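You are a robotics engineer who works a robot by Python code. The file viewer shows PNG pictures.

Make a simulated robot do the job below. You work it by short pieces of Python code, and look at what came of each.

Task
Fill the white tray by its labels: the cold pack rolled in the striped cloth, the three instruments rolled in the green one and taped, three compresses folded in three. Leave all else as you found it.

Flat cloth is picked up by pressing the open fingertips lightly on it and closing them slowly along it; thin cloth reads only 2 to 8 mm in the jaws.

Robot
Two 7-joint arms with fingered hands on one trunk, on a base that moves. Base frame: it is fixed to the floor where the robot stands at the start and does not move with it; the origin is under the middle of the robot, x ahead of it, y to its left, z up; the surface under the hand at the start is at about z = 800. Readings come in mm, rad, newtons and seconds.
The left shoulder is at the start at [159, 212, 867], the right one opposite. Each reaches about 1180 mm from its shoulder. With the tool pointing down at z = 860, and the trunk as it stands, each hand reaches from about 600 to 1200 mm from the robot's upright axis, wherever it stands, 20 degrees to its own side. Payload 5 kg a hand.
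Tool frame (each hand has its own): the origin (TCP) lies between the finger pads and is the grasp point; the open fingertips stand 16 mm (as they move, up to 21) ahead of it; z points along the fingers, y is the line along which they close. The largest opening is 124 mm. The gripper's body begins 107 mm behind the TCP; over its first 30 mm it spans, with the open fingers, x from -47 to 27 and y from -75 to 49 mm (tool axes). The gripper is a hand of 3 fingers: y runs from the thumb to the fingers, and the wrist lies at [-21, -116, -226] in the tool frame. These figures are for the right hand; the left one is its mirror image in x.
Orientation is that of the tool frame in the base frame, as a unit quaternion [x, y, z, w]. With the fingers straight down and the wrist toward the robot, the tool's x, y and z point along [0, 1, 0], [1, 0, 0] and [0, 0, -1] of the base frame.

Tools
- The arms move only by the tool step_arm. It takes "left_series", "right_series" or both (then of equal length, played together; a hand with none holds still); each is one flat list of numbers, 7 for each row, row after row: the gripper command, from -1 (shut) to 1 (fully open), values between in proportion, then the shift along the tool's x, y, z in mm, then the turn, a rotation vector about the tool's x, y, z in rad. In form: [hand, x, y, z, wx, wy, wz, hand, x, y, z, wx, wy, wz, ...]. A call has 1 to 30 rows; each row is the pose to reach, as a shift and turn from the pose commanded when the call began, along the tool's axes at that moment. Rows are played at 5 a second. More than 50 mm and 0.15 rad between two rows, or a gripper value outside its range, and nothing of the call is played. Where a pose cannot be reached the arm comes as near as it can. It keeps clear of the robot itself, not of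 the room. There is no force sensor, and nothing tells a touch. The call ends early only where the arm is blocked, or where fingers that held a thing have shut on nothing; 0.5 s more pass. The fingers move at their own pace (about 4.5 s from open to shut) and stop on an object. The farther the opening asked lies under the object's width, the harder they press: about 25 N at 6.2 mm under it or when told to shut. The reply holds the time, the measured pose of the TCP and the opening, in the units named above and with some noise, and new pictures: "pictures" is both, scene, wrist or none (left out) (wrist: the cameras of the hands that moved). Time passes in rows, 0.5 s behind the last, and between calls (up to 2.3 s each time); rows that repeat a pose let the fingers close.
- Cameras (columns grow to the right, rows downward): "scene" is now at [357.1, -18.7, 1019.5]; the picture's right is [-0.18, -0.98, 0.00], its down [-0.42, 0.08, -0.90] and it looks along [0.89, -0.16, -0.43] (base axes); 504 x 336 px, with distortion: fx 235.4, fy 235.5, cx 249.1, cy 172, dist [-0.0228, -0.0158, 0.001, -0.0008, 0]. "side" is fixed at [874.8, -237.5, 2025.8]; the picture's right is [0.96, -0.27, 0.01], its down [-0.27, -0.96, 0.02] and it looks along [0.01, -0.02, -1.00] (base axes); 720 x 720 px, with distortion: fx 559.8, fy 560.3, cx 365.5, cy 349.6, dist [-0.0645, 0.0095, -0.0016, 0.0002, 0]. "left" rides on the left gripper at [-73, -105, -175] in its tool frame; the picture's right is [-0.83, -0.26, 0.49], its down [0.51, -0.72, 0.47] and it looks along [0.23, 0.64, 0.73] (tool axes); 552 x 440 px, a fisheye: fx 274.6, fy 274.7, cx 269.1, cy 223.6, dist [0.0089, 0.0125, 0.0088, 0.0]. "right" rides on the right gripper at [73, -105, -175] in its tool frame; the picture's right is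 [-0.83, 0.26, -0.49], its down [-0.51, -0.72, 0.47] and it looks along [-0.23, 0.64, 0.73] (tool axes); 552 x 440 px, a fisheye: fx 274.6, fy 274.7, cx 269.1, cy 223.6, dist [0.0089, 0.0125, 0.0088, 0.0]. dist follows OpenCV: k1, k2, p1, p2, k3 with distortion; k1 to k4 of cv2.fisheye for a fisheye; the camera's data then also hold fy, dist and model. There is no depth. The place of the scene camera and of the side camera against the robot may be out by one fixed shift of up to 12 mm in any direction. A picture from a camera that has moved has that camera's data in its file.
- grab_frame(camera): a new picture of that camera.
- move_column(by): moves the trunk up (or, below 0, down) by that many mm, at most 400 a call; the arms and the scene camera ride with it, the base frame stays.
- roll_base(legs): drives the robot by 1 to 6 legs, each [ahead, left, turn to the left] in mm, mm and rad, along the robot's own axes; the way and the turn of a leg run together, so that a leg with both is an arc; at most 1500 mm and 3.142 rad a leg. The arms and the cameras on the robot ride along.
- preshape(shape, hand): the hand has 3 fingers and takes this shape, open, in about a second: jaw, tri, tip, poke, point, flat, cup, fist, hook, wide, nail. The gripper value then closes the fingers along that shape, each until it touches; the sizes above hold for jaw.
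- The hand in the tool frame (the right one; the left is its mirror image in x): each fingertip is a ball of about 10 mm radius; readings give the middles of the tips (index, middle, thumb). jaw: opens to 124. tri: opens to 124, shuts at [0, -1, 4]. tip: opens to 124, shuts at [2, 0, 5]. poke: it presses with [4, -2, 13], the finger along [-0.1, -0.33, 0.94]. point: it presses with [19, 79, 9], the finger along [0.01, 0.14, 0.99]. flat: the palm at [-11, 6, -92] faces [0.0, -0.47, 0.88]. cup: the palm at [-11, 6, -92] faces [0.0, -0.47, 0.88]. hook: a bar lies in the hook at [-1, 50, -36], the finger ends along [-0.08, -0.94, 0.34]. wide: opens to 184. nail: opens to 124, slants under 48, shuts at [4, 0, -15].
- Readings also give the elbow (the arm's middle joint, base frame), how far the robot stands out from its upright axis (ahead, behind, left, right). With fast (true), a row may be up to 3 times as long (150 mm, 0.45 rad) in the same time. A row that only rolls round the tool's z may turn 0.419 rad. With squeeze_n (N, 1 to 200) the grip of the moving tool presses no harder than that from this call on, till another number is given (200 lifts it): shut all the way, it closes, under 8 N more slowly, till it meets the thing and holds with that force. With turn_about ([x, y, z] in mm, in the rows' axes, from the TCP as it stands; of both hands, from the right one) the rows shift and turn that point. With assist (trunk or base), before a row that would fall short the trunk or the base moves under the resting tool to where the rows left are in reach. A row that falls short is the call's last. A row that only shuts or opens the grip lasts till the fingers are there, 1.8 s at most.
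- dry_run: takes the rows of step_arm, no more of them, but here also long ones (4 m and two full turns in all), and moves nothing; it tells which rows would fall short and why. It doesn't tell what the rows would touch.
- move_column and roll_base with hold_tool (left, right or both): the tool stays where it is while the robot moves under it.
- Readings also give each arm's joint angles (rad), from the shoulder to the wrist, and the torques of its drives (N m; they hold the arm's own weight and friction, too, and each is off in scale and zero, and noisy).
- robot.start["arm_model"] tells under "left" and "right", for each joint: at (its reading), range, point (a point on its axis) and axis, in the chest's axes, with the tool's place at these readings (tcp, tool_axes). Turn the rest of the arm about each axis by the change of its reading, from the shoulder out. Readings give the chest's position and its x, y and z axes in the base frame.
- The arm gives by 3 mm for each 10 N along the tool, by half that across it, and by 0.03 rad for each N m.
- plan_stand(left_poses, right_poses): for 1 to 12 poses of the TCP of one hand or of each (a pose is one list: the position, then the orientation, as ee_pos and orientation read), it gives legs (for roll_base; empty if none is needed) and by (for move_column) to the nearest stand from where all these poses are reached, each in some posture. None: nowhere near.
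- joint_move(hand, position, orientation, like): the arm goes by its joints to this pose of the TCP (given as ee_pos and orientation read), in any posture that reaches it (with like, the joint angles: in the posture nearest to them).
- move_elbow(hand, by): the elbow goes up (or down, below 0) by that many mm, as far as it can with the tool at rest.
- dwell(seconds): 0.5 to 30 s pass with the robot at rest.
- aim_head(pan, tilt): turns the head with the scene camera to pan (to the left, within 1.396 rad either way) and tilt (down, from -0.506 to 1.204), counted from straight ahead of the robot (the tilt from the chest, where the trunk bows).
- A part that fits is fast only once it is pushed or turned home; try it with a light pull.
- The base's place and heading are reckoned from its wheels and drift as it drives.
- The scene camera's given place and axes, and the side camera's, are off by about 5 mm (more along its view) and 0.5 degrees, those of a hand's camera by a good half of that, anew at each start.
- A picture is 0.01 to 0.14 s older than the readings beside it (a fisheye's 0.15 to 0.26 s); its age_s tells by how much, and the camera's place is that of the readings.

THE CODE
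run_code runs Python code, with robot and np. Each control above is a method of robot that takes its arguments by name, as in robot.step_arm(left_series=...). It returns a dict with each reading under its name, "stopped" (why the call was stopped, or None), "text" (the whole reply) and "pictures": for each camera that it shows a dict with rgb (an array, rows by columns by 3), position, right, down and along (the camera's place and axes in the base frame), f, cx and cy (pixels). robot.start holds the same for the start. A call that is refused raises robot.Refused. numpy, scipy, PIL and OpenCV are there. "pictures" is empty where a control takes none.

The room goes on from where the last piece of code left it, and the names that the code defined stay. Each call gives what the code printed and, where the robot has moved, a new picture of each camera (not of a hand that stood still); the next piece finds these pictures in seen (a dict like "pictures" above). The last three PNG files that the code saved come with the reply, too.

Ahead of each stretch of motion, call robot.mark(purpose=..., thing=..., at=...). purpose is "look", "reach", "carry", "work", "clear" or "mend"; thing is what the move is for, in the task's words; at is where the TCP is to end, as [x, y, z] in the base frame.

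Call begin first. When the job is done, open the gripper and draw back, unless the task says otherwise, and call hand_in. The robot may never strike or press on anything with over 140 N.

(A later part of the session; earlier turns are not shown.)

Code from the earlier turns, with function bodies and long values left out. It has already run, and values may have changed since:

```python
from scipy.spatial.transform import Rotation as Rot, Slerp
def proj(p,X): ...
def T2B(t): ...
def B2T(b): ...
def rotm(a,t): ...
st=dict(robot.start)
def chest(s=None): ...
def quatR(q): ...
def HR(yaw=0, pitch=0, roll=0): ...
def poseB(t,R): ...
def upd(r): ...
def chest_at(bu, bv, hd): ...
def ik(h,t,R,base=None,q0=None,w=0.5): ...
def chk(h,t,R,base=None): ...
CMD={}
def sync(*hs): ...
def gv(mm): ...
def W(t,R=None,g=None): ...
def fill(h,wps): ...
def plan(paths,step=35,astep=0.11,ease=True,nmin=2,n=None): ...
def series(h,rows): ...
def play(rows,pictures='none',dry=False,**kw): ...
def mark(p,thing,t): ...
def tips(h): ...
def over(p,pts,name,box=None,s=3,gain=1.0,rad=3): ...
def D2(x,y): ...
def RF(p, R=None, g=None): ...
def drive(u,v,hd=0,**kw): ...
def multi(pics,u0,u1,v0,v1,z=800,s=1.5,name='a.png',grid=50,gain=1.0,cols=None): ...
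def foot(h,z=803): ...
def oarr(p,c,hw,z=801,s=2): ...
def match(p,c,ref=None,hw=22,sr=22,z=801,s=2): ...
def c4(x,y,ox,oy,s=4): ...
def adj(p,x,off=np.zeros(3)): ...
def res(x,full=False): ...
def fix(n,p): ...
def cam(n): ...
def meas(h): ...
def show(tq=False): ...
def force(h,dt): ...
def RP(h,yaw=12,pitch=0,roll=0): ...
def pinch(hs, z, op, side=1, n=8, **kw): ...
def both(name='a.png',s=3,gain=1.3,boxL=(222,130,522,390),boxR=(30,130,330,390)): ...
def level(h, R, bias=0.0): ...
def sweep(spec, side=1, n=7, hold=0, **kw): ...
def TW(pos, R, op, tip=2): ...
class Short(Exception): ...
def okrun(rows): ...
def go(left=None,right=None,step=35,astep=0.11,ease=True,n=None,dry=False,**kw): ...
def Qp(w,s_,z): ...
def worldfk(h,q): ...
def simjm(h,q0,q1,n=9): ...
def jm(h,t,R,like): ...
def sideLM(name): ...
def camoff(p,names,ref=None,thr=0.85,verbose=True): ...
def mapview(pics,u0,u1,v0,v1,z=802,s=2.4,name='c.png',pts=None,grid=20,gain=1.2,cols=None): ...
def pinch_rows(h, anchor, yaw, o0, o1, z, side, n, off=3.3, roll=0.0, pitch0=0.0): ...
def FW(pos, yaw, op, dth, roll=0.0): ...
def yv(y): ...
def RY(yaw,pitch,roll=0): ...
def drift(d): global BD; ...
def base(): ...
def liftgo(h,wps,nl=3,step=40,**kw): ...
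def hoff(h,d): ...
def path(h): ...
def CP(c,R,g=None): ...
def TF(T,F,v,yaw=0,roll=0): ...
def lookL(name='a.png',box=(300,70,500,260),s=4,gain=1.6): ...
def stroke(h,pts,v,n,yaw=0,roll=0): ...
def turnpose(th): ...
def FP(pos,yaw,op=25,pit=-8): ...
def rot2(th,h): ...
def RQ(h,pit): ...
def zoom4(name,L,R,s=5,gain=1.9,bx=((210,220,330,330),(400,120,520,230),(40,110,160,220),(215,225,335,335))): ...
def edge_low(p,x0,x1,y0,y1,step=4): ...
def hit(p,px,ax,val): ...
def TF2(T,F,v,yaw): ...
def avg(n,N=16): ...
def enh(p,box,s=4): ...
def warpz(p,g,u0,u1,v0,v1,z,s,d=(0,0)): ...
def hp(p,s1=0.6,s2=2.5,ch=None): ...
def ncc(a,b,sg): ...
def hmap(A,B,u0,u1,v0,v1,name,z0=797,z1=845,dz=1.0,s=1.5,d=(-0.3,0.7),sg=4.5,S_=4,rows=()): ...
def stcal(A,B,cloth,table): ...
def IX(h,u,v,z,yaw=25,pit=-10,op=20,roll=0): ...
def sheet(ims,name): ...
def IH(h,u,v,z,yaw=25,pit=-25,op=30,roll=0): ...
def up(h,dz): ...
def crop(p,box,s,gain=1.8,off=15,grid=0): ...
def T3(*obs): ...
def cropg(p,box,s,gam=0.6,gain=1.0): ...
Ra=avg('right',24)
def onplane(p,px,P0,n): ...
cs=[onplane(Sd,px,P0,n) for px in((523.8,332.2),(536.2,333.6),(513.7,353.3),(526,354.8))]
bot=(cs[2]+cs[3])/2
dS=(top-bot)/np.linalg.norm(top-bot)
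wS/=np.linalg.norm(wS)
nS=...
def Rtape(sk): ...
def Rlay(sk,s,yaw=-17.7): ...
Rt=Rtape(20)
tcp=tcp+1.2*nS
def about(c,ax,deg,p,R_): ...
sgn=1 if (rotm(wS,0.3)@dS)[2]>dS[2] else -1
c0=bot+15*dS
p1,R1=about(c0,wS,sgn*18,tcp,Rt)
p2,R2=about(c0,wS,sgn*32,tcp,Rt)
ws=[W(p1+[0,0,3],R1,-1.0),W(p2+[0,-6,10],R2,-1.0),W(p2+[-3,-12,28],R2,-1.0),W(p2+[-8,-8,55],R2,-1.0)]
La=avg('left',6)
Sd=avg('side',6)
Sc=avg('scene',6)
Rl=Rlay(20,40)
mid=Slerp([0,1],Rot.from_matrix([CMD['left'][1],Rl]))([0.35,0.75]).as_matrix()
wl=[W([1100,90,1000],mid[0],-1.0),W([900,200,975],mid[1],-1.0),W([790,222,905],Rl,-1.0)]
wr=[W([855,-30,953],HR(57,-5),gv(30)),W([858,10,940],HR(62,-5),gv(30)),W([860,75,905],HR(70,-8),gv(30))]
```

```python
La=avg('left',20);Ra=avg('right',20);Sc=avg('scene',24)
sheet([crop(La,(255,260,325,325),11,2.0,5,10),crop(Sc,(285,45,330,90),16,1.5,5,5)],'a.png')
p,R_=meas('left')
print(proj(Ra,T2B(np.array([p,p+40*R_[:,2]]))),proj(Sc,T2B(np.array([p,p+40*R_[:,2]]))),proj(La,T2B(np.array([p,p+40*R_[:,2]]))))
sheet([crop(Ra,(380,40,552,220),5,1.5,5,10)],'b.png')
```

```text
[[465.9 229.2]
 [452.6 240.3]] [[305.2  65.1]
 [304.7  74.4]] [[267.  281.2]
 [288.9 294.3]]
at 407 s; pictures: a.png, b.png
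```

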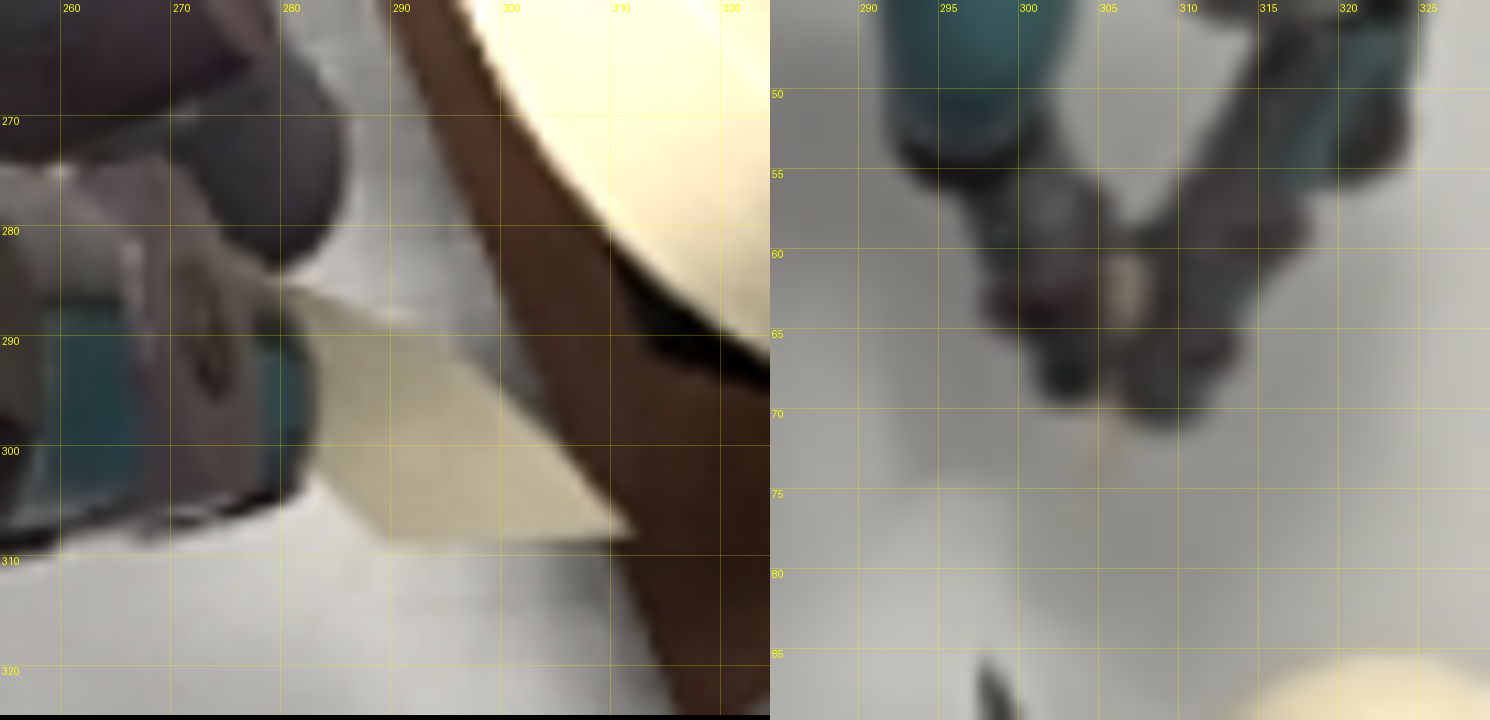

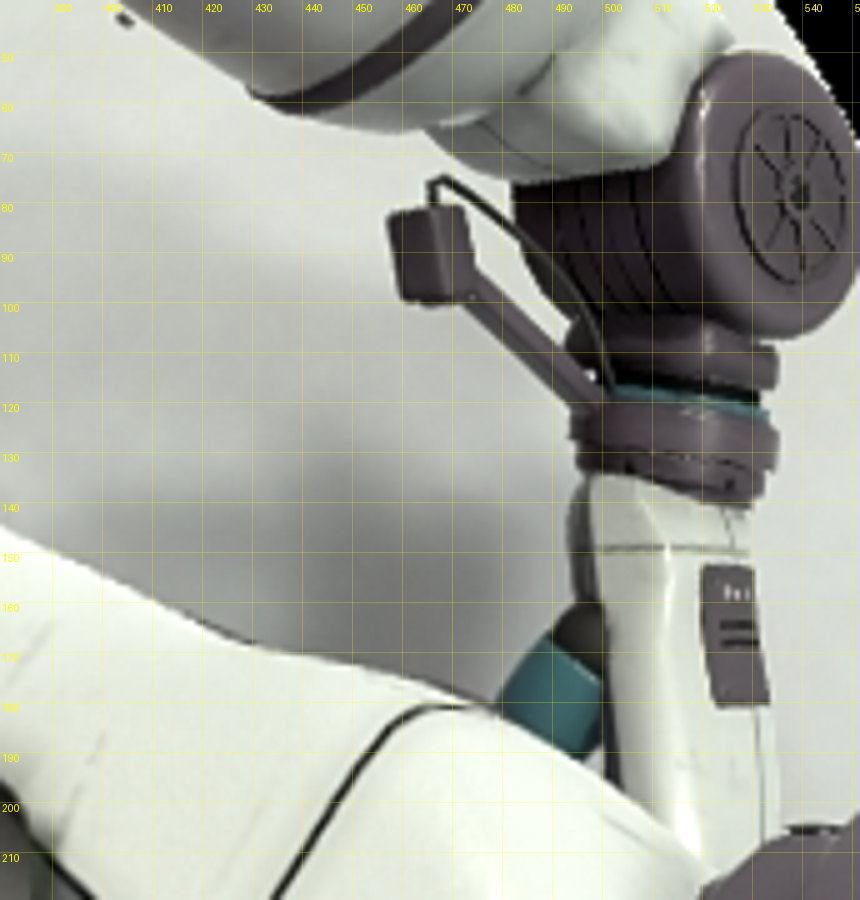

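```python
for y0 in (0,-4,-8,-12):
    X=[onplane(La,px,p+y0*R_[:,1],R_[:,1]) for px in((312.3,308.4),(288.8,308.7),(295.5,291.5),(280,285.5),(283,303))]
    print(y0,[((x-p)@R_).round(1).tolist() for x in X],np.linalg.norm(X[0]-X[1]).round(1),proj(Sc,T2B(np.array(X[:2]))).round(1).tolist())
print('as gripped',[((c-tcp)@Rt).round(1).tolist() for c in cs])
```

```text
0 [[0.6, -0.0, 100.5], [15.8, 0.0, 70.7], [-6.4, 0.0, 41.3], [-3.1, 0.0, 16.7], [12.5, -0.0, 51.4]] 33.5 [[304.0, 86.8], [304.2, 77.4]]
-4 [[-2.3, -4.0, 89.8], [12.3, -4.0, 61.1], [-9.0, -4.0, 32.8], [-5.9, -4.0, 9.2], [9.1, -4.0, 42.6]] 32.2 [[303.0, 85.4], [303.2, 76.2]]
-8 [[-5.2, -8.0, 79.1], [8.8, -8.0, 51.5], [-11.7, -8.0, 24.4], [-8.6, -8.0, 1.7], [5.8, -8.0, 33.7]] 30.9 [[301.9, 84.0], [302.1, 75.0]]
-12 [[-8.1, -12.0, 68.3], [5.4, -12.0, 42.0], [-14.3, -12.0, 15.9], [-11.3, -12.0, -5.8], [2.4, -12.0, 24.9]] 29.6 [[300.8, 82.6], [300.9, 73.8]]
as gripped [[-4.1, 0.7, -12.6], [19.7, 0.7, -4.5], [-28.1, 0.7, 51.6], [-3.4, 0.7, 60.4]]
at 407 s; pictures: none, as the robot has not moved
```

```python
mark('carry','tape',[790,222,900])
r=drive(155,169,0)
wl=[W([1040,90,1000],mid[0],-1.0),W([880,200,970],mid[1],-1.0),W([790,222,900],Rl,-1.0)]
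wr=[W([790,-25,953],HR(57,-5),gv(30)),W([835,20,940],HR(62,-5),gv(30)),W([858,85,900],HR(70,-8),gv(30))]
go(left=wl,right=wr,step=38)
show();print(tips('left'),st['left_joint angles'],B2T(st['left_elbow']))
La=avg('left',8);Ra=avg('right',8);Sd=avg('side',8);Sc=avg('scene',8)
print(camoff(La,['p0','p1','p2','p3','t_cmp','t_cmp2','t_in','t_in2']),camoff(Ra,['p0','p1','p2','p3','t_cmp','t_cmp2','t_in','t_in2']))
sheet([crop(La,(220,200,400,380),4.5,1.8,5,20),crop(Ra,(100,40,340,280),3.4,1.8,5,20)],'a.png')
sheet([crop(Sd,(260,180,370,290),7,1.8,5,10),crop(Sc,(170,110,300,230),6.4,1.5,5,10)],'b.png')
```

```text
left [789.9 222.1 899.5] cmd-err [-0.1  0.1 -0.5] open 0.0 tips [[-8.0, 5.1, 6.3], [15.2, -3.3, 1.6], [1.4, -7.8, 3.3]] 
right [857.3  85.2 901.2] cmd-err [-0.7  0.2  1.2] open 30.0 tips [[8.9, 24.3, 4.1], [-15.9, 24.8, 4.8], [0.2, -25.3, 3.4]] 
t 413.7 base [157.3 163.5  -0.2] stopped None
[[797.7 214.  897.9]
 [789.7 237.8 899.4]
 [787.8 225.4 891.9]] [1.105, 0.709, -1.199, 2.41, -0.709, -1.426, 1.077] [455.6 666.1 854.9]
[('p0', [13.100000381469727, 9.399999618530273]), ('p3', [12.699999809265137, 0.20000000298023224])]
[('p0', [-1.7999999523162842, 0.5]), ('p2', [8.0, -1.7000000476837158]), ('p3', [0.5, -1.0])]
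[-1.6 -3.9 -3.3] [ 1.8  1.  -3.2]
at 414 s; pictures: scene, right, left, side, a.png, b.png
```

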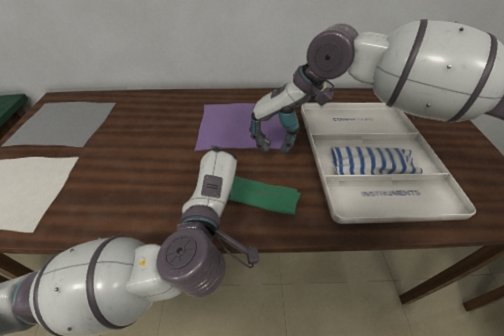

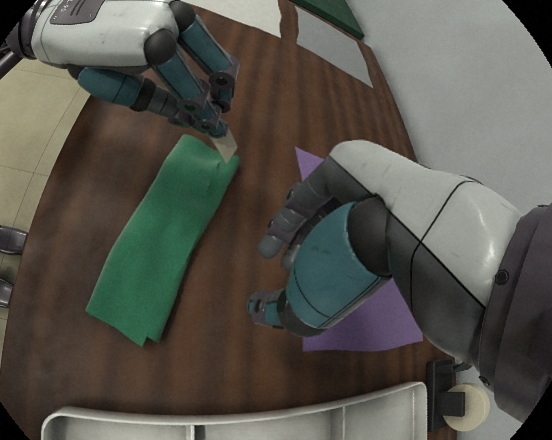

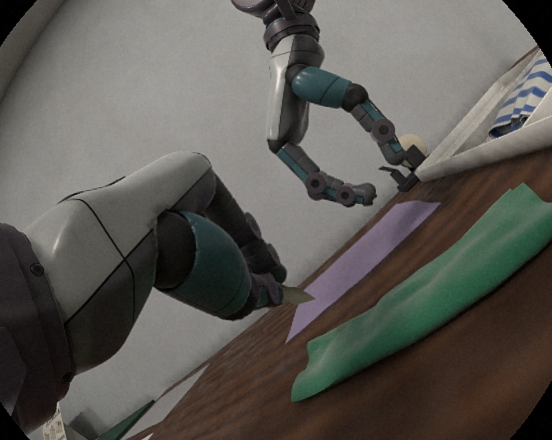

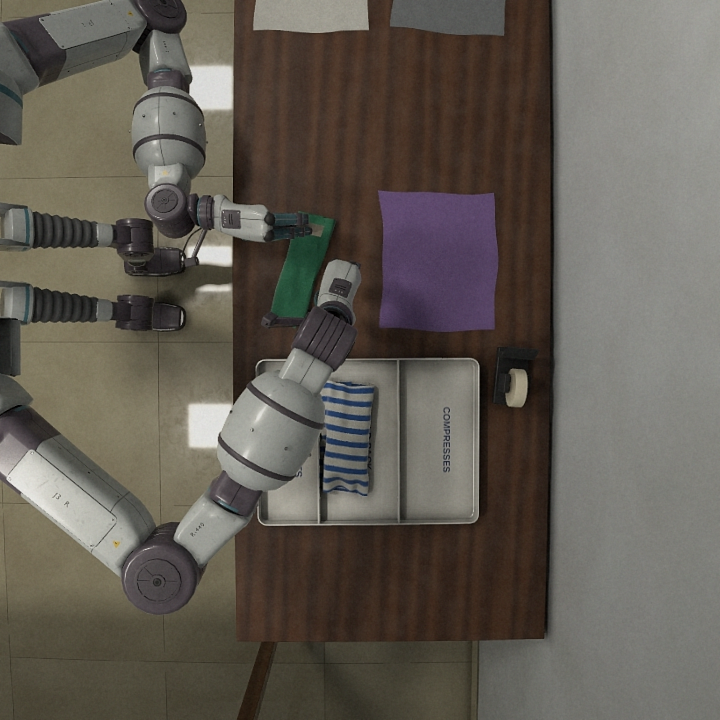

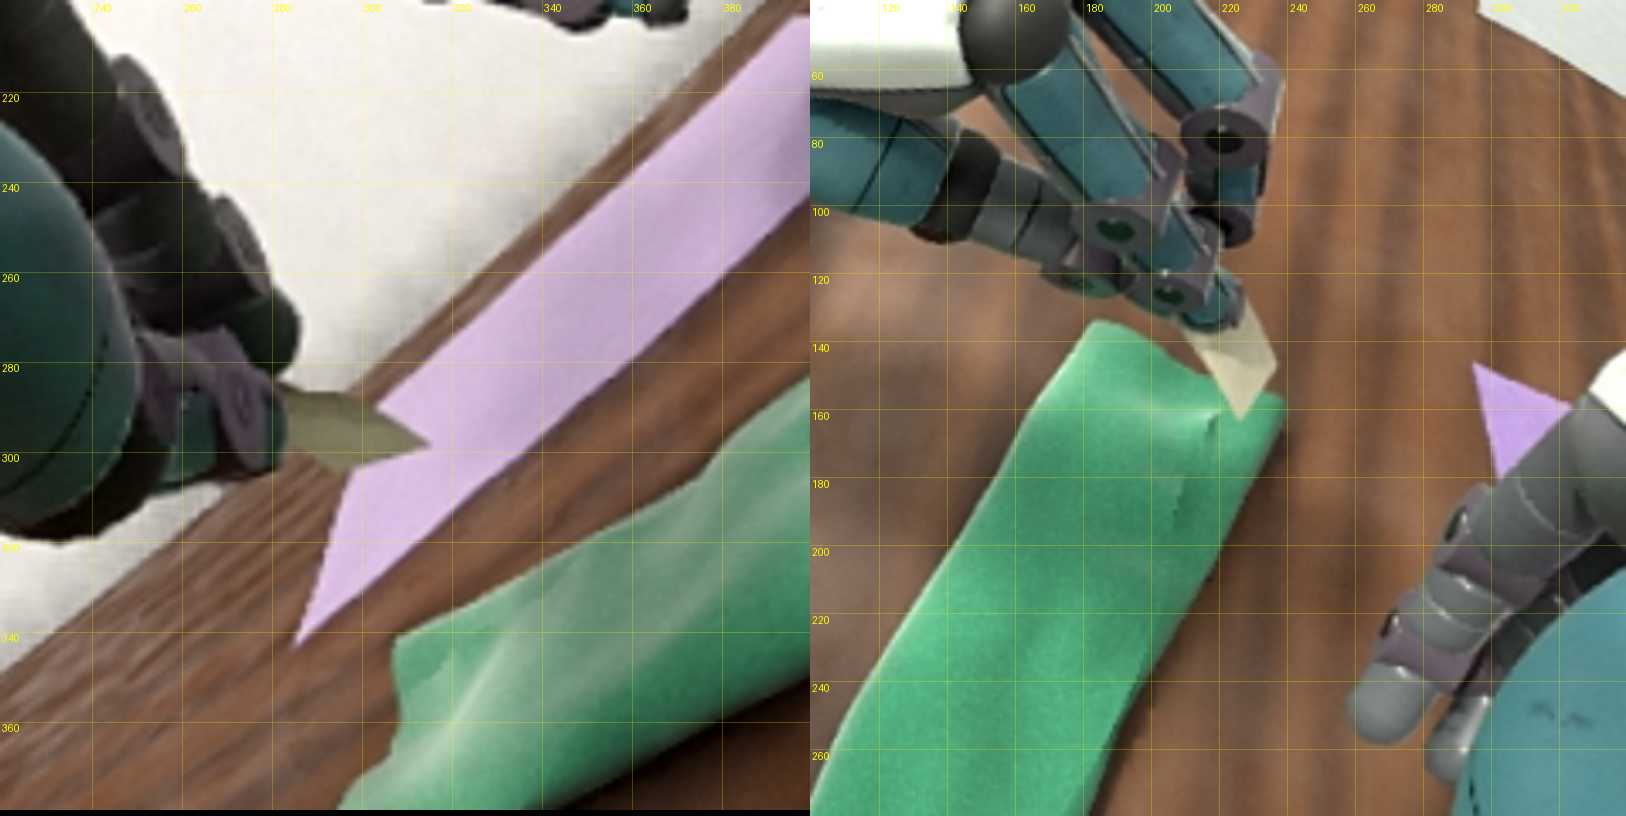

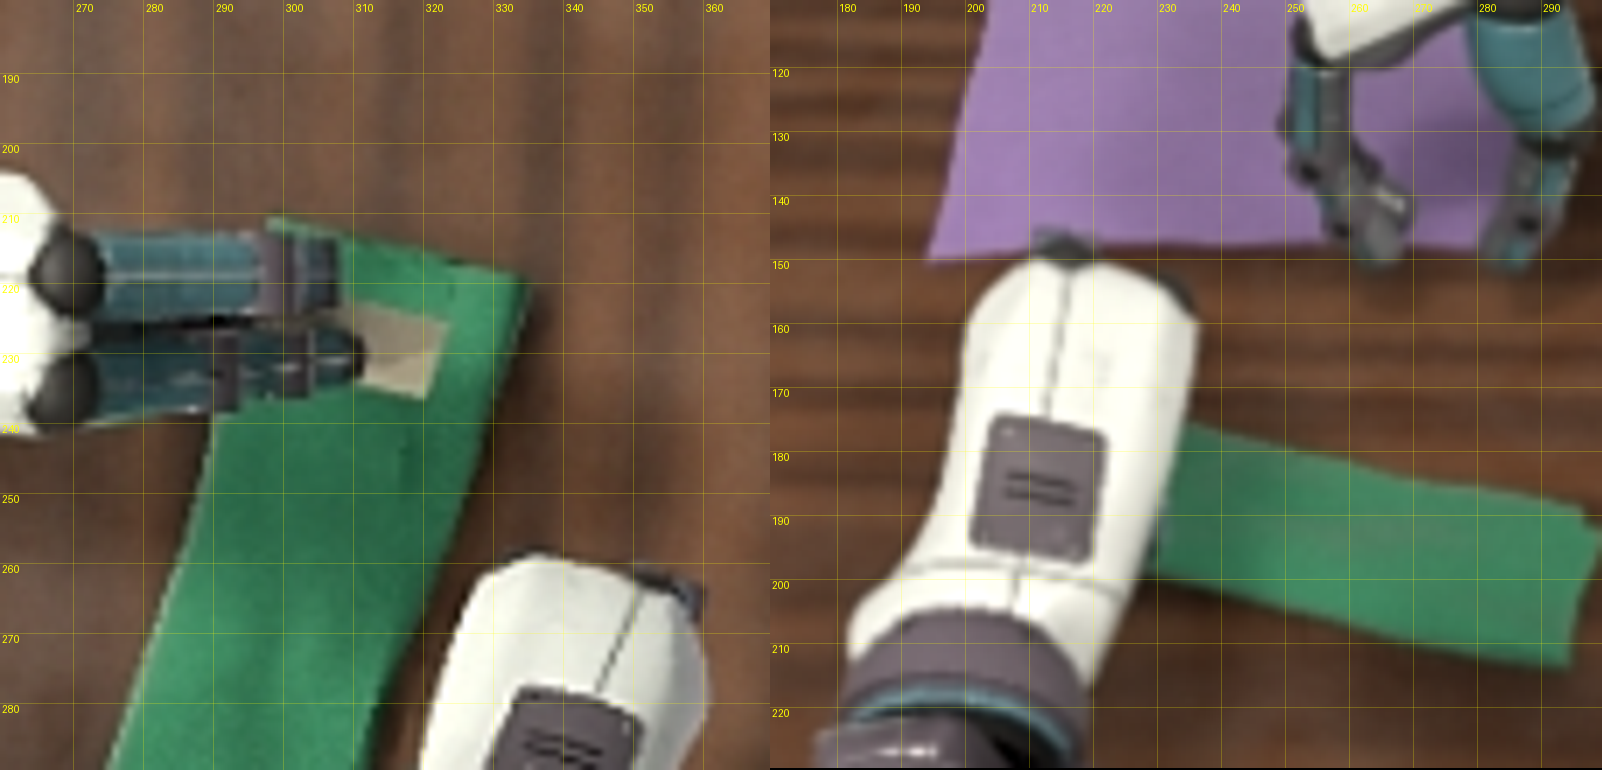

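```python
print('R corner',T3((La,(315.3,299)),(Ra,(226.3,162.8))),T3((Sd,(320.3,236.6)),(La,(315.3,299))),T3((Sd,(320.3,236.6)),(Ra,(226.3,162.8))))
print('L corner',T3((La,(296,304.3)),(Ra,(236.9,146.5))),T3((Sd,(323.6,225.6)),(La,(296,304.3))),T3((Sd,(323.6,225.6)),(Ra,(236.9,146.5))))
print('far-left',T3((La,(307.5,341)),(Ra,(238.5,157))),T3((Sd,(334.5,219.3)),(Ra,(238.5,157))))
print('seam R',[hit(Ra,px,2,816).round(1).tolist() for px in((218,163),(213,175),(208,190),(205,200))],'far',[hit(Ra,px,2,808).round(1).tolist() for px in((234,172),(224,195),(212,220),(200,237))])
print('seam S',[hit(Sd,px,2,816).round(1).tolist() for px in((324,222),(317.5,245))],'far',[hit(Sd,px,2,808).round(1).tolist() for px in((332,230),(328.5,240),(325,250),(322,260))])
ps=[]
for p in (Ra,Sd):
    A=dict(p);A['rgb']=np.clip((p['rgb']-15)*1.9,0,255).astype(np.uint8);ps.append(A)
mapview(ps,730,880,100,290,z=814,s=4.2,name='c.png',gain=1.0,cols=2,grid=10)
```

```text
R corner (array([822.6, 210.7, 855.4]), [[1.0, -0.1], [0.2, -0.9]]) (array([825.1, 210.3, 855.2]), [[-0.2, -0.8], [1.6, -1.0]]) (array([824.1, 209.6, 854.1]), [[-0.6, -0.4], [1.0, 1.0]])
L corner (array([830.4, 230.5, 862.1]), [[0.3, -0.0], [0.0, -0.2]]) (array([832.7, 230.9, 861.8]), [[-0.1, -0.3], [0.5, -0.3]]) (array([831.8, 231.1, 860.3]), [[-0.4, -0.3], [0.7, 0.6]])
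far-left (array([847.9, 253.8, 818.6]), [[1.9, -0.2], [0.3, -1.5]]) (array([851.7, 255. , 812.1]), [[-0.9, -0.6], [1.2, 1.2]])
seam R [[822.7, 235.3, 816.0], [818.6, 216.2, 816.0], [815.1, 194.3, 816.0], [813.2, 180.7, 816.0]] far [[847.1, 234.0, 808.0], [837.2, 197.4, 808.0], [825.9, 161.8, 808.0], [814.4, 138.9, 808.0]]
seam S [[831.0, 247.1, 816.0], [816.8, 197.3, 816.0]] far [[847.9, 231.3, 808.0], [840.3, 209.5, 808.0], [832.6, 187.8, 808.0], [826.1, 166.0, 808.0]]
at 414 s; pictures: c.png
```

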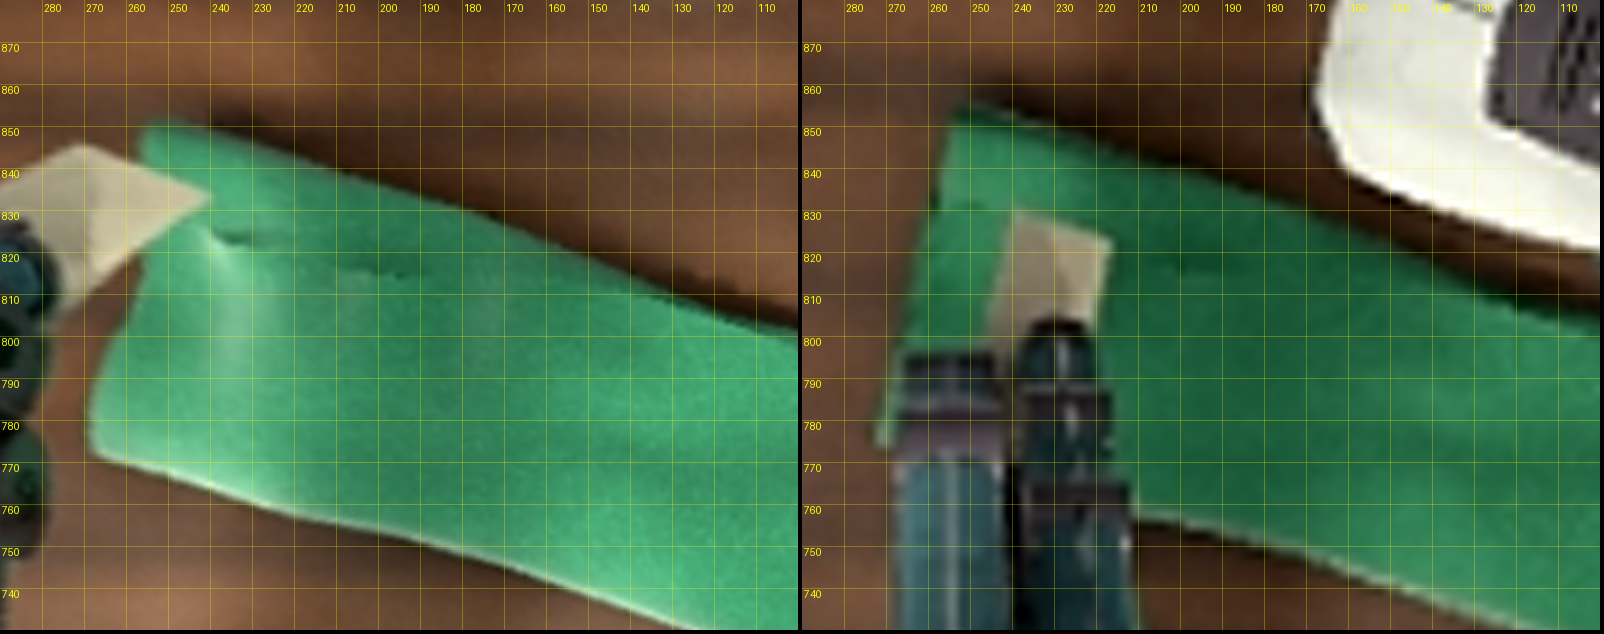

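```python
tipc=np.array([827.4,220.5,858.3]);p,R_=CMD['left']
M=rotm([0.96,-0.28,0],np.radians(-9));M=rotm([0,0,1],np.radians(-5))@M
print((M@(np.array([831.3,230.8,861.5])-tipc)).round(1))
R1=M@R_;off=M@(p-tipc);print(off)
land=np.array([835.5,199.5,814.0])
pA=land+off+[0,0,14];pB=land+off
hd=np.array([0.955,-0.296,0])
pC=pB-7*hd+[0,0,-9]
print(pA,pB,pC)
aP=dict(yaw=70,pit=-20,op=30,roll=-4)
wl=[W(pA,R1,-1.0),W(pB,R1,-1.0),W(pC,R1,-1.0)]
wr=[IH('right',856,150,880,**aP),IH('right',852,165,868,**aP),IH('right',850,172,862,**aP)]
mark('work','tape',pC)
go(left=wl,right=wr,step=9)
show();print(tips('left'),tips('right'))
La=avg('left',6);Ra=avg('right',6);Sd=avg('side',6)
sheet([crop(La,(220,200,400,380),4.5,1.8,5,20),crop(Ra,(130,100,330,300),4,1.8,5,20)],'a.png')
ps=[]
for q in (Ra,Sd):
    A=dict(q);A['rgb']=np.clip((q['rgb']-10)*1.9,0,255).astype(np.uint8);ps.append(A)
mapview(ps,730,880,100,290,z=814,s=4.2,name='c.png',gain=1.0,cols=2,grid=10)
```

```text
[ 4.9 10.3  1.4]
[-34.7  10.9  42.6]
[800.8 210.4 870.6] [800.8 210.4 856.6] [794.1 212.5 847.6]
left [793.5 213.  847. ] cmd-err [-0.6  0.5 -0.6] open 0.0 tips [[-8.0, 5.1, 6.3], [15.7, -1.7, 2.3], [1.4, -7.8, 3.3]] 
right [849.1 149.4 876.3] cmd-err [-0.8 -0.   0.7] open 30.0 tips [[8.9, 24.3, 4.1], [-15.9, 24.8, 4.8], [0.2, -25.3, 3.4]] 
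t 416.3 base [157.3 163.5  -0.2] stopped None
[[800.5 204.  846.3]
 [796.2 228.6 845.3]
 [791.3 215.2 839.1]] [[848.9 172.3 863.7]
 [872.3 164.  864.6]
 [840.  126.1 881.7]]
at 416 s; pictures: scene, right, left, side, a.png, c.png
```

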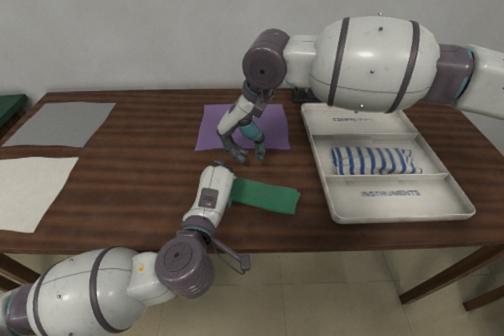

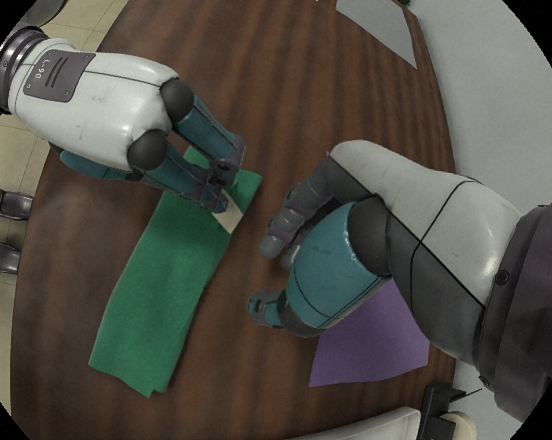

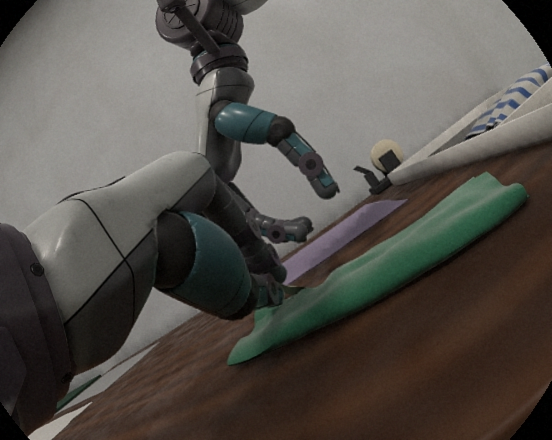

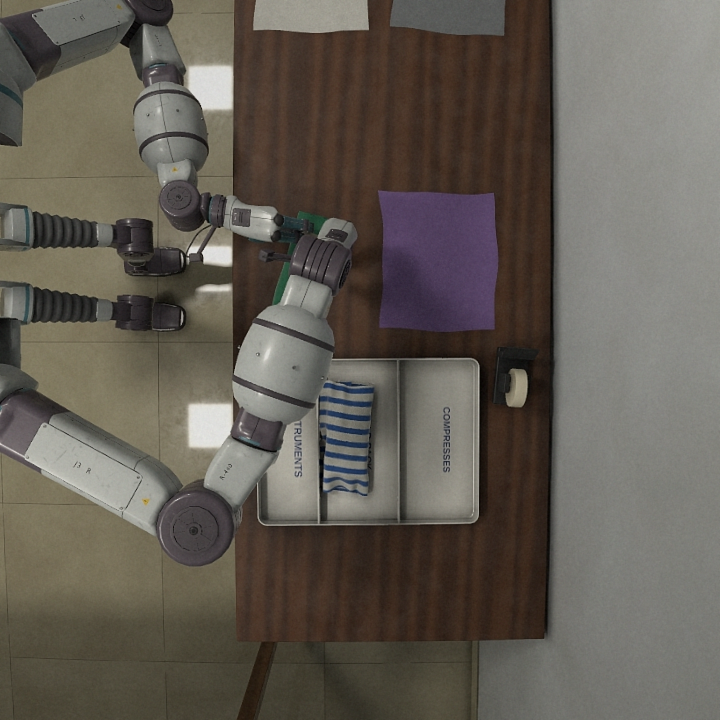

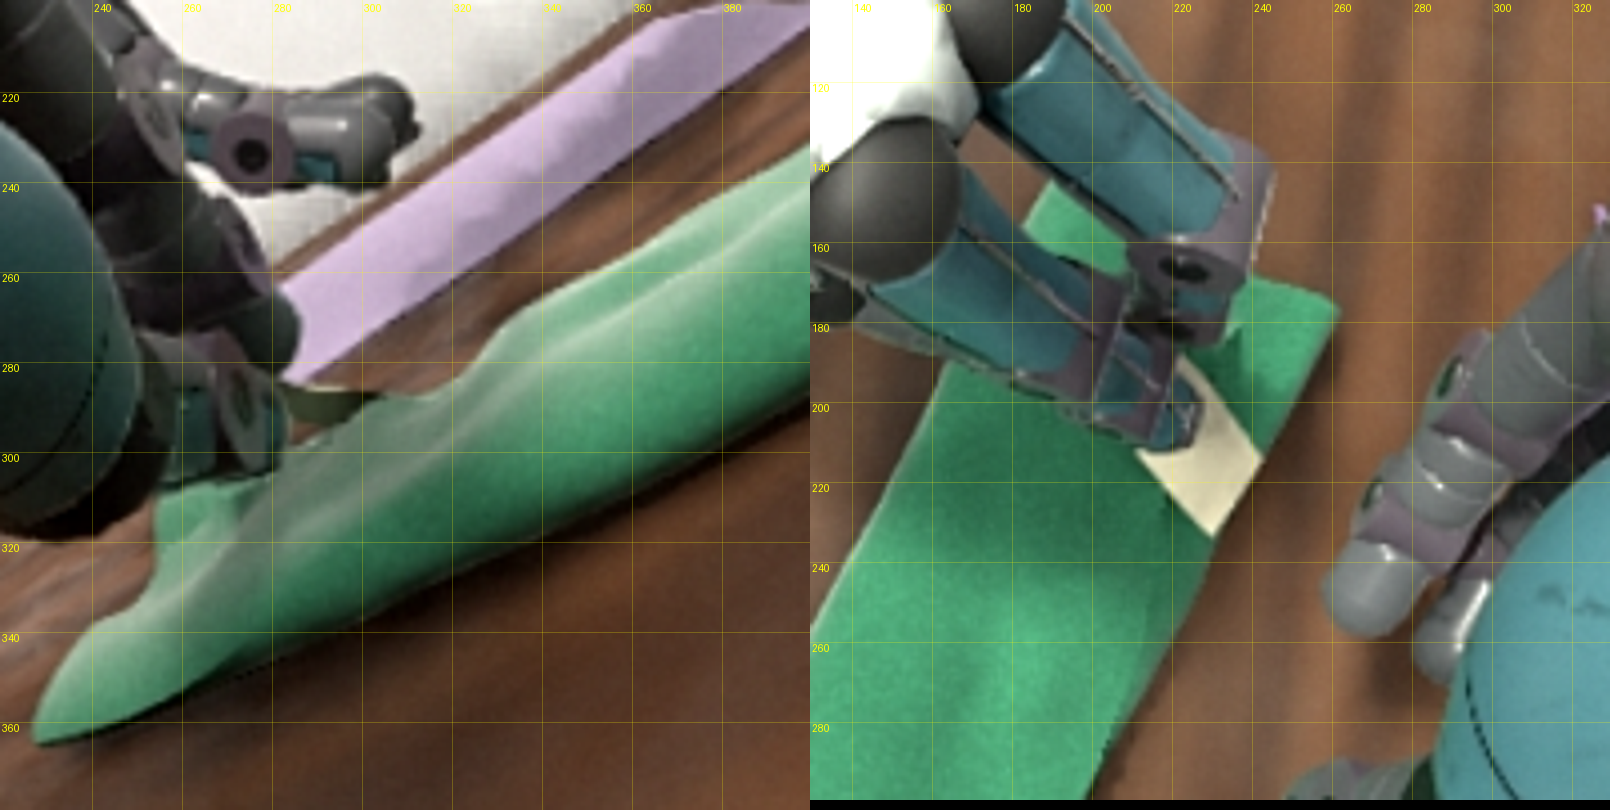

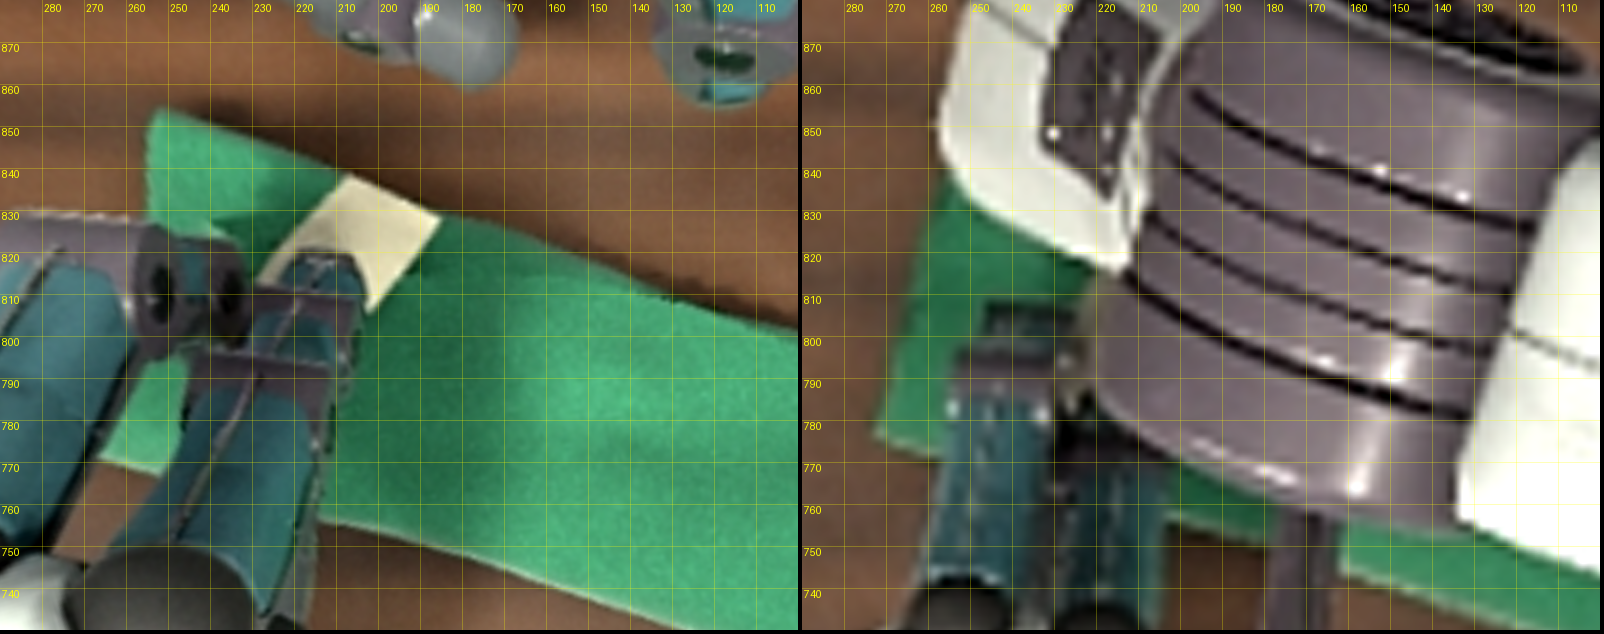

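```python
pD=pC+[1,0,-8]
wl=[W(pC+[0,0,-2],R1,-1.0),W(pC+[0.5,0,-5],R1,-1.0),W(pD,R1,-1.0)]
wr=[IH('right',833,194,846,**aP),IH('right',827.5,198.5,828,**aP),IH('right',827,199,812,**aP)]
mark('work','tape',wr[-1][0])
go(left=wl,right=wr,step=9)
show();print(tips('left'),tips('right'))
La=avg('left',6);Ra=avg('right',6)
sheet([crop(La,(220,200,400,380),4.5,1.8,5,20),crop(Ra,(160,130,360,330),4,2.0,5,20)],'a.png')
```

```text
left [794.8 212.5 838.9] cmd-err [-0.3 -0.  -0.7] open 0.0 tips [[-8.0, 5.1, 6.3], [15.7, -1.7, 2.3], [1.4, -7.8, 3.3]] 
right [825.8 176.4 827.6] cmd-err [-1.  0.  2.] open 30.0 tips [[8.9, 23.2, 4.3], [-15.9, 24.8, 4.8], [0.0, -26.4, 3.8]] 
t 418.5 base [157.4 163.5  -0.2] stopped None
[[801.8 203.6 838.2]
 [797.5 228.1 837.3]
 [792.5 214.8 831. ]] [[825.2 198.4 815.2]
 [849.  191.2 816. ]
 [816.5 152.  832.9]]
at 419 s; pictures: scene, right, left, side, a.png
```

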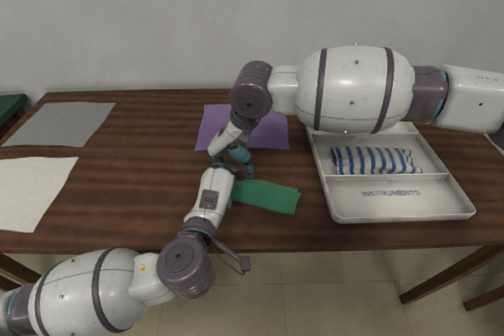

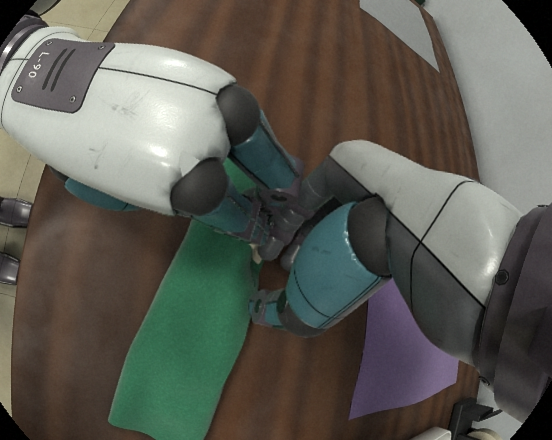

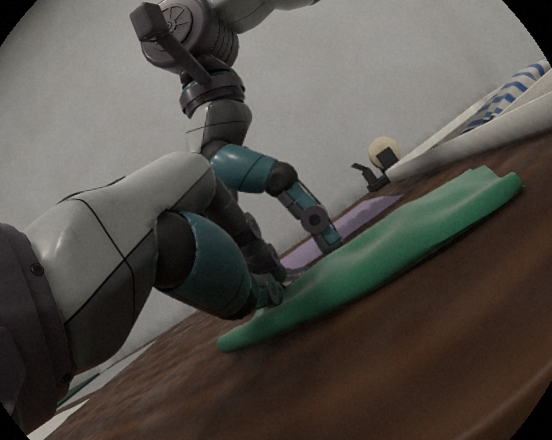

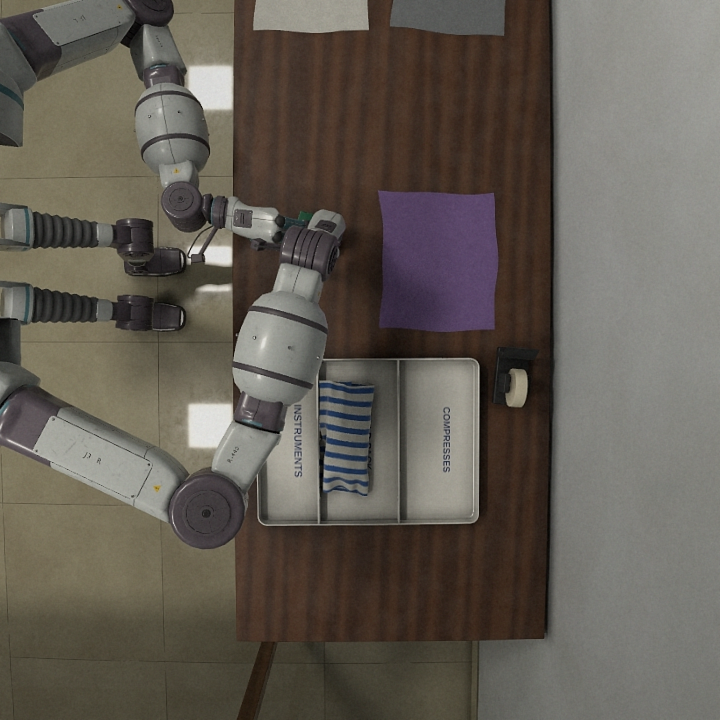

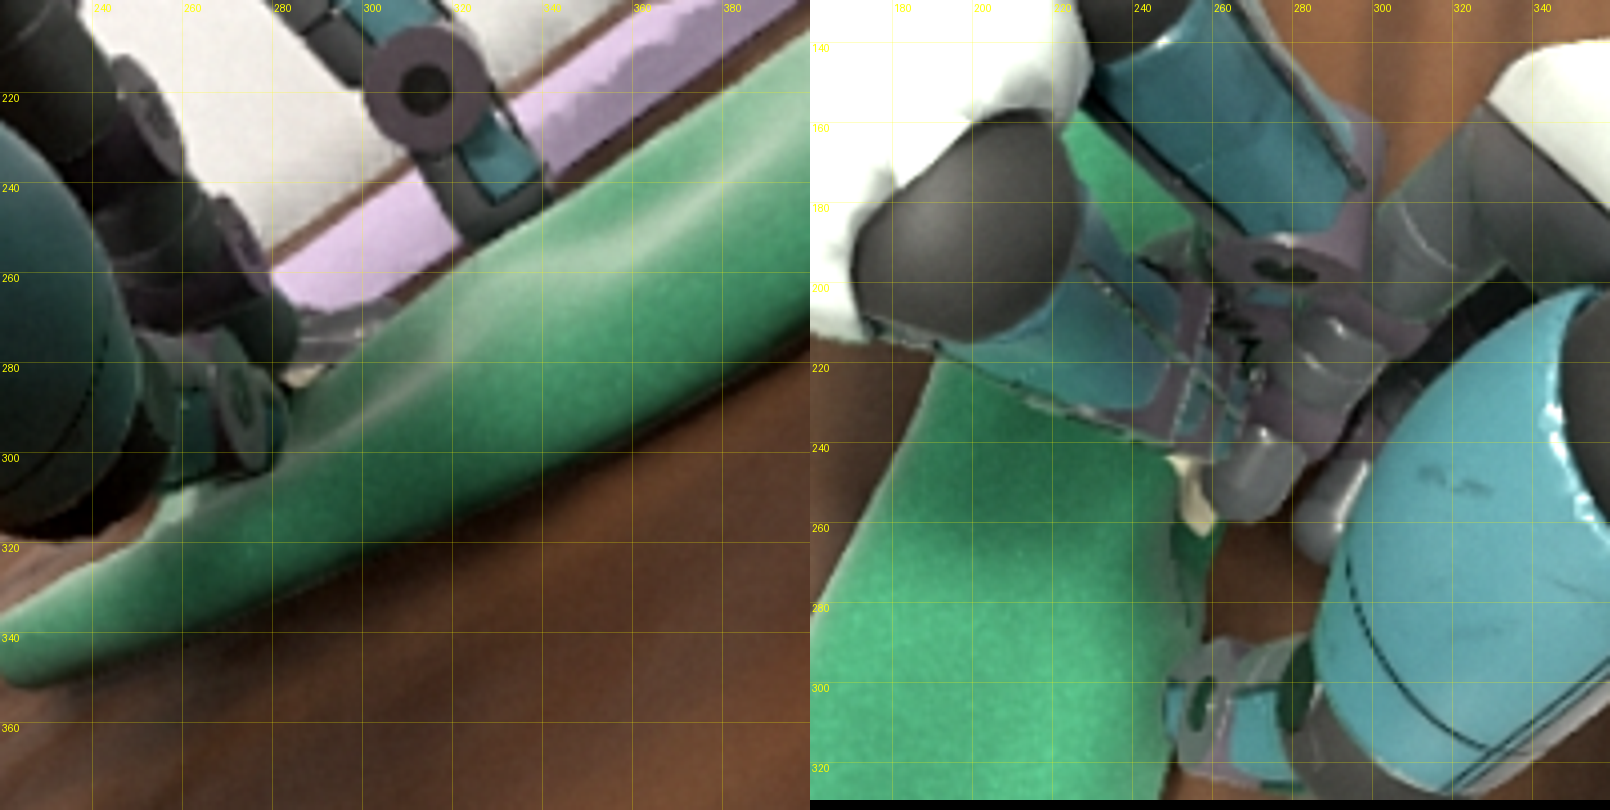

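```python
y=R1[:,1]
wl=[W(pD+4*y,R1,gv(14)),W(pD+6*y-3*hd,R1,gv(16)),W(pD+6*y-18*hd+[0,0,3],R1,gv(16)),W(pD+6*y-42*hd+[0,0,16],R1,gv(16))]
w=IH('right',827,199,811,**aP)
mark('clear','tape',wl[-1][0])
rows={'left':[(wl[0][0],R1,gv(14)),(wl[0][0],R1,gv(14)),(wl[1][0],R1,gv(16)),((wl[1][0]+wl[2][0])/2,R1,gv(16)),(wl[2][0],R1,gv(16)),((wl[2][0]+wl[3][0])/2,R1,gv(16)),(wl[3][0],R1,gv(16))],'right':[w]*7}
r=play(rows);print(r['stopped'])
show();print(tips('left'),tips('right'))
La=avg('left',6);Ra=avg('right',6)
sheet([crop(La,(220,200,400,380),4.5,1.8,5,20),crop(Ra,(160,150,330,320),4.7,2.0,5,20)],'a.png')
```

```text
None
left [757.8 224.2 859.9] cmd-err [-1.   0.1 -0.2] open 16.7 tips [[-7.6, 18.9, 5.4], [15.5, 18.4, 5.1], [0.2, -19.1, 4.6]] 
right [825.  177.  828.8] cmd-err [-1.8  0.7  4.2] open 31.2 tips [[7.9, 24.9, 5.2], [-15.9, 24.8, 4.8], [0.0, -26.4, 3.8]] 
t 420.5 base [157.3 163.5  -0.2] stopped None
[[772.9 213.9 870.3]
 [775.3 236.8 871.7]
 [749.3 226.8 842.4]] [[825.8 199.8 815. ]
 [848.2 191.8 817.1]
 [815.7 152.6 834.2]]
at 421 s; pictures: scene, left, side, a.png
```

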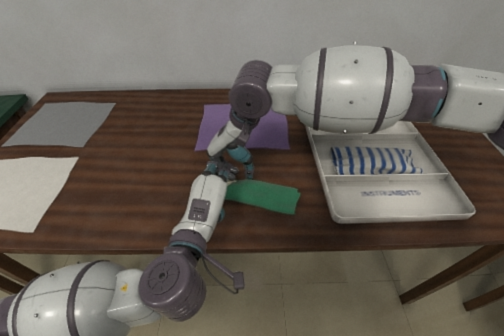

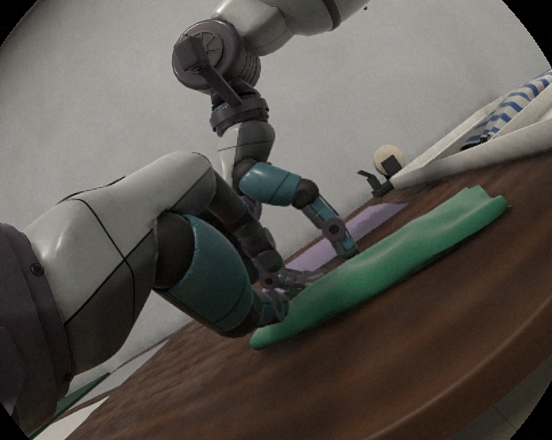

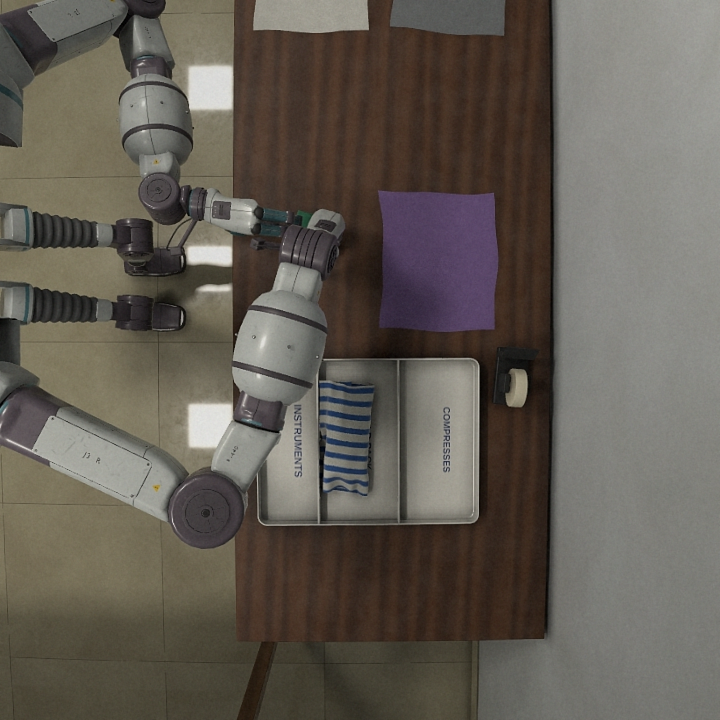

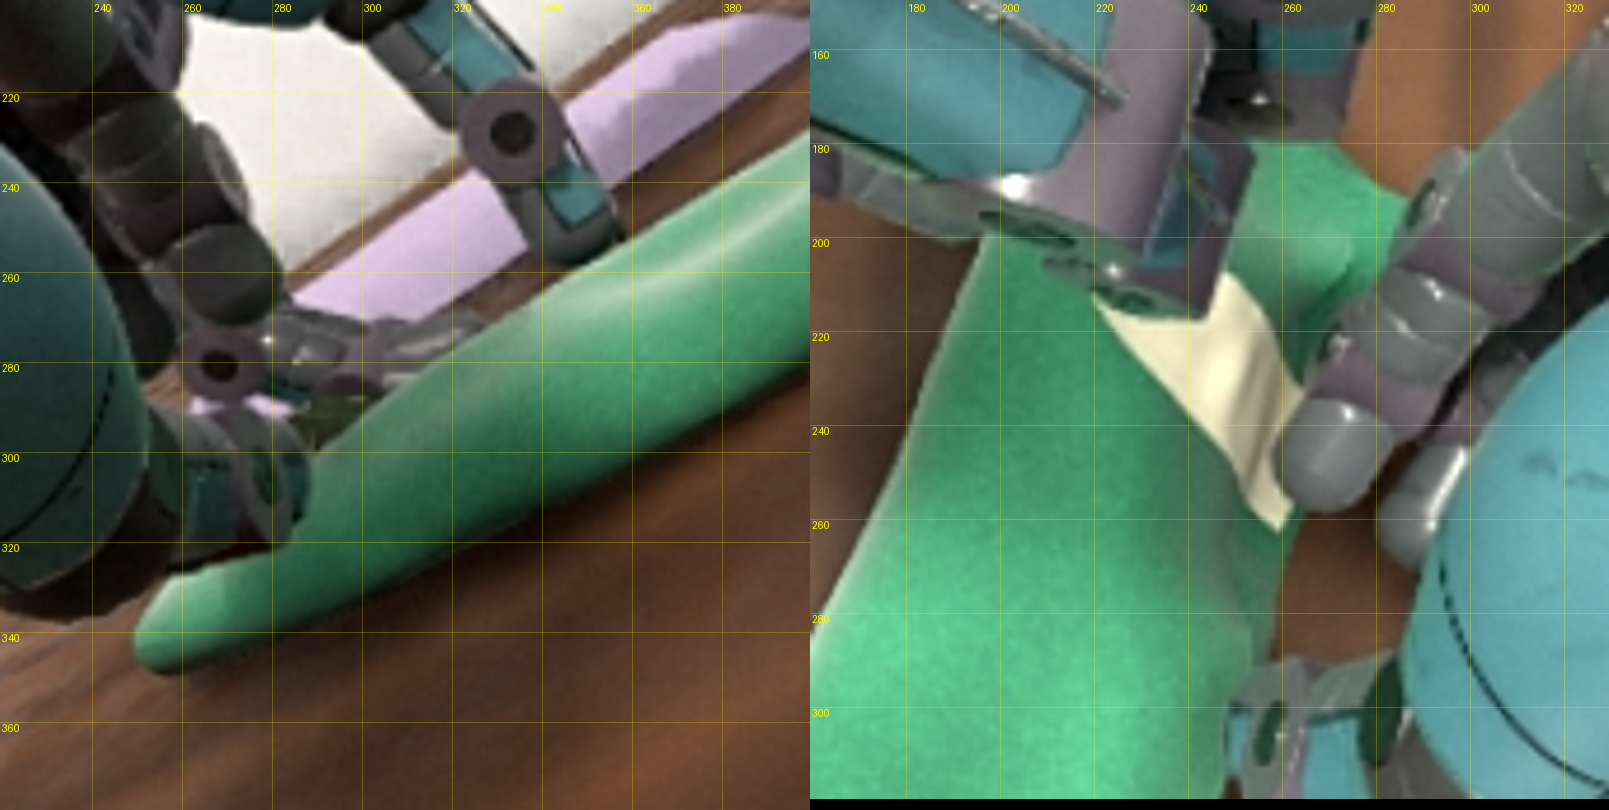

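```python
for z in (818,824,830,836): print(z,hit(Ra,(220,213.5),2,z).round(1),hit(Ra,(248,208),2,z).round(1),proj(La,T2B(hit(Ra,(220,213.5),2,z))).round(1))
print(hit(Ra,(259,262),2,806).round(1),hit(Ra,(247,246),2,817).round(1))
sheet([cropg(La,(270,265,330,315),14,0.7,2.2)],'a.png')
```

```text
818 [778.3 218.4 818. ] [801.  227.8 818. ] [[302.2 310.1]]
824 [776.9 216.9 824. ] [798.8 226.1 824. ] [[299.8 304.6]]
830 [775.4 215.5 830. ] [796.7 224.4 830. ] [[297.3 298.9]]
836 [774.  214.1 836. ] [794.6 222.7 836. ] [[294.7 293. ]]
[821.4 186.4 806. ] [804.6 196.9 817. ]
at 421 s; pictures: a.png
```

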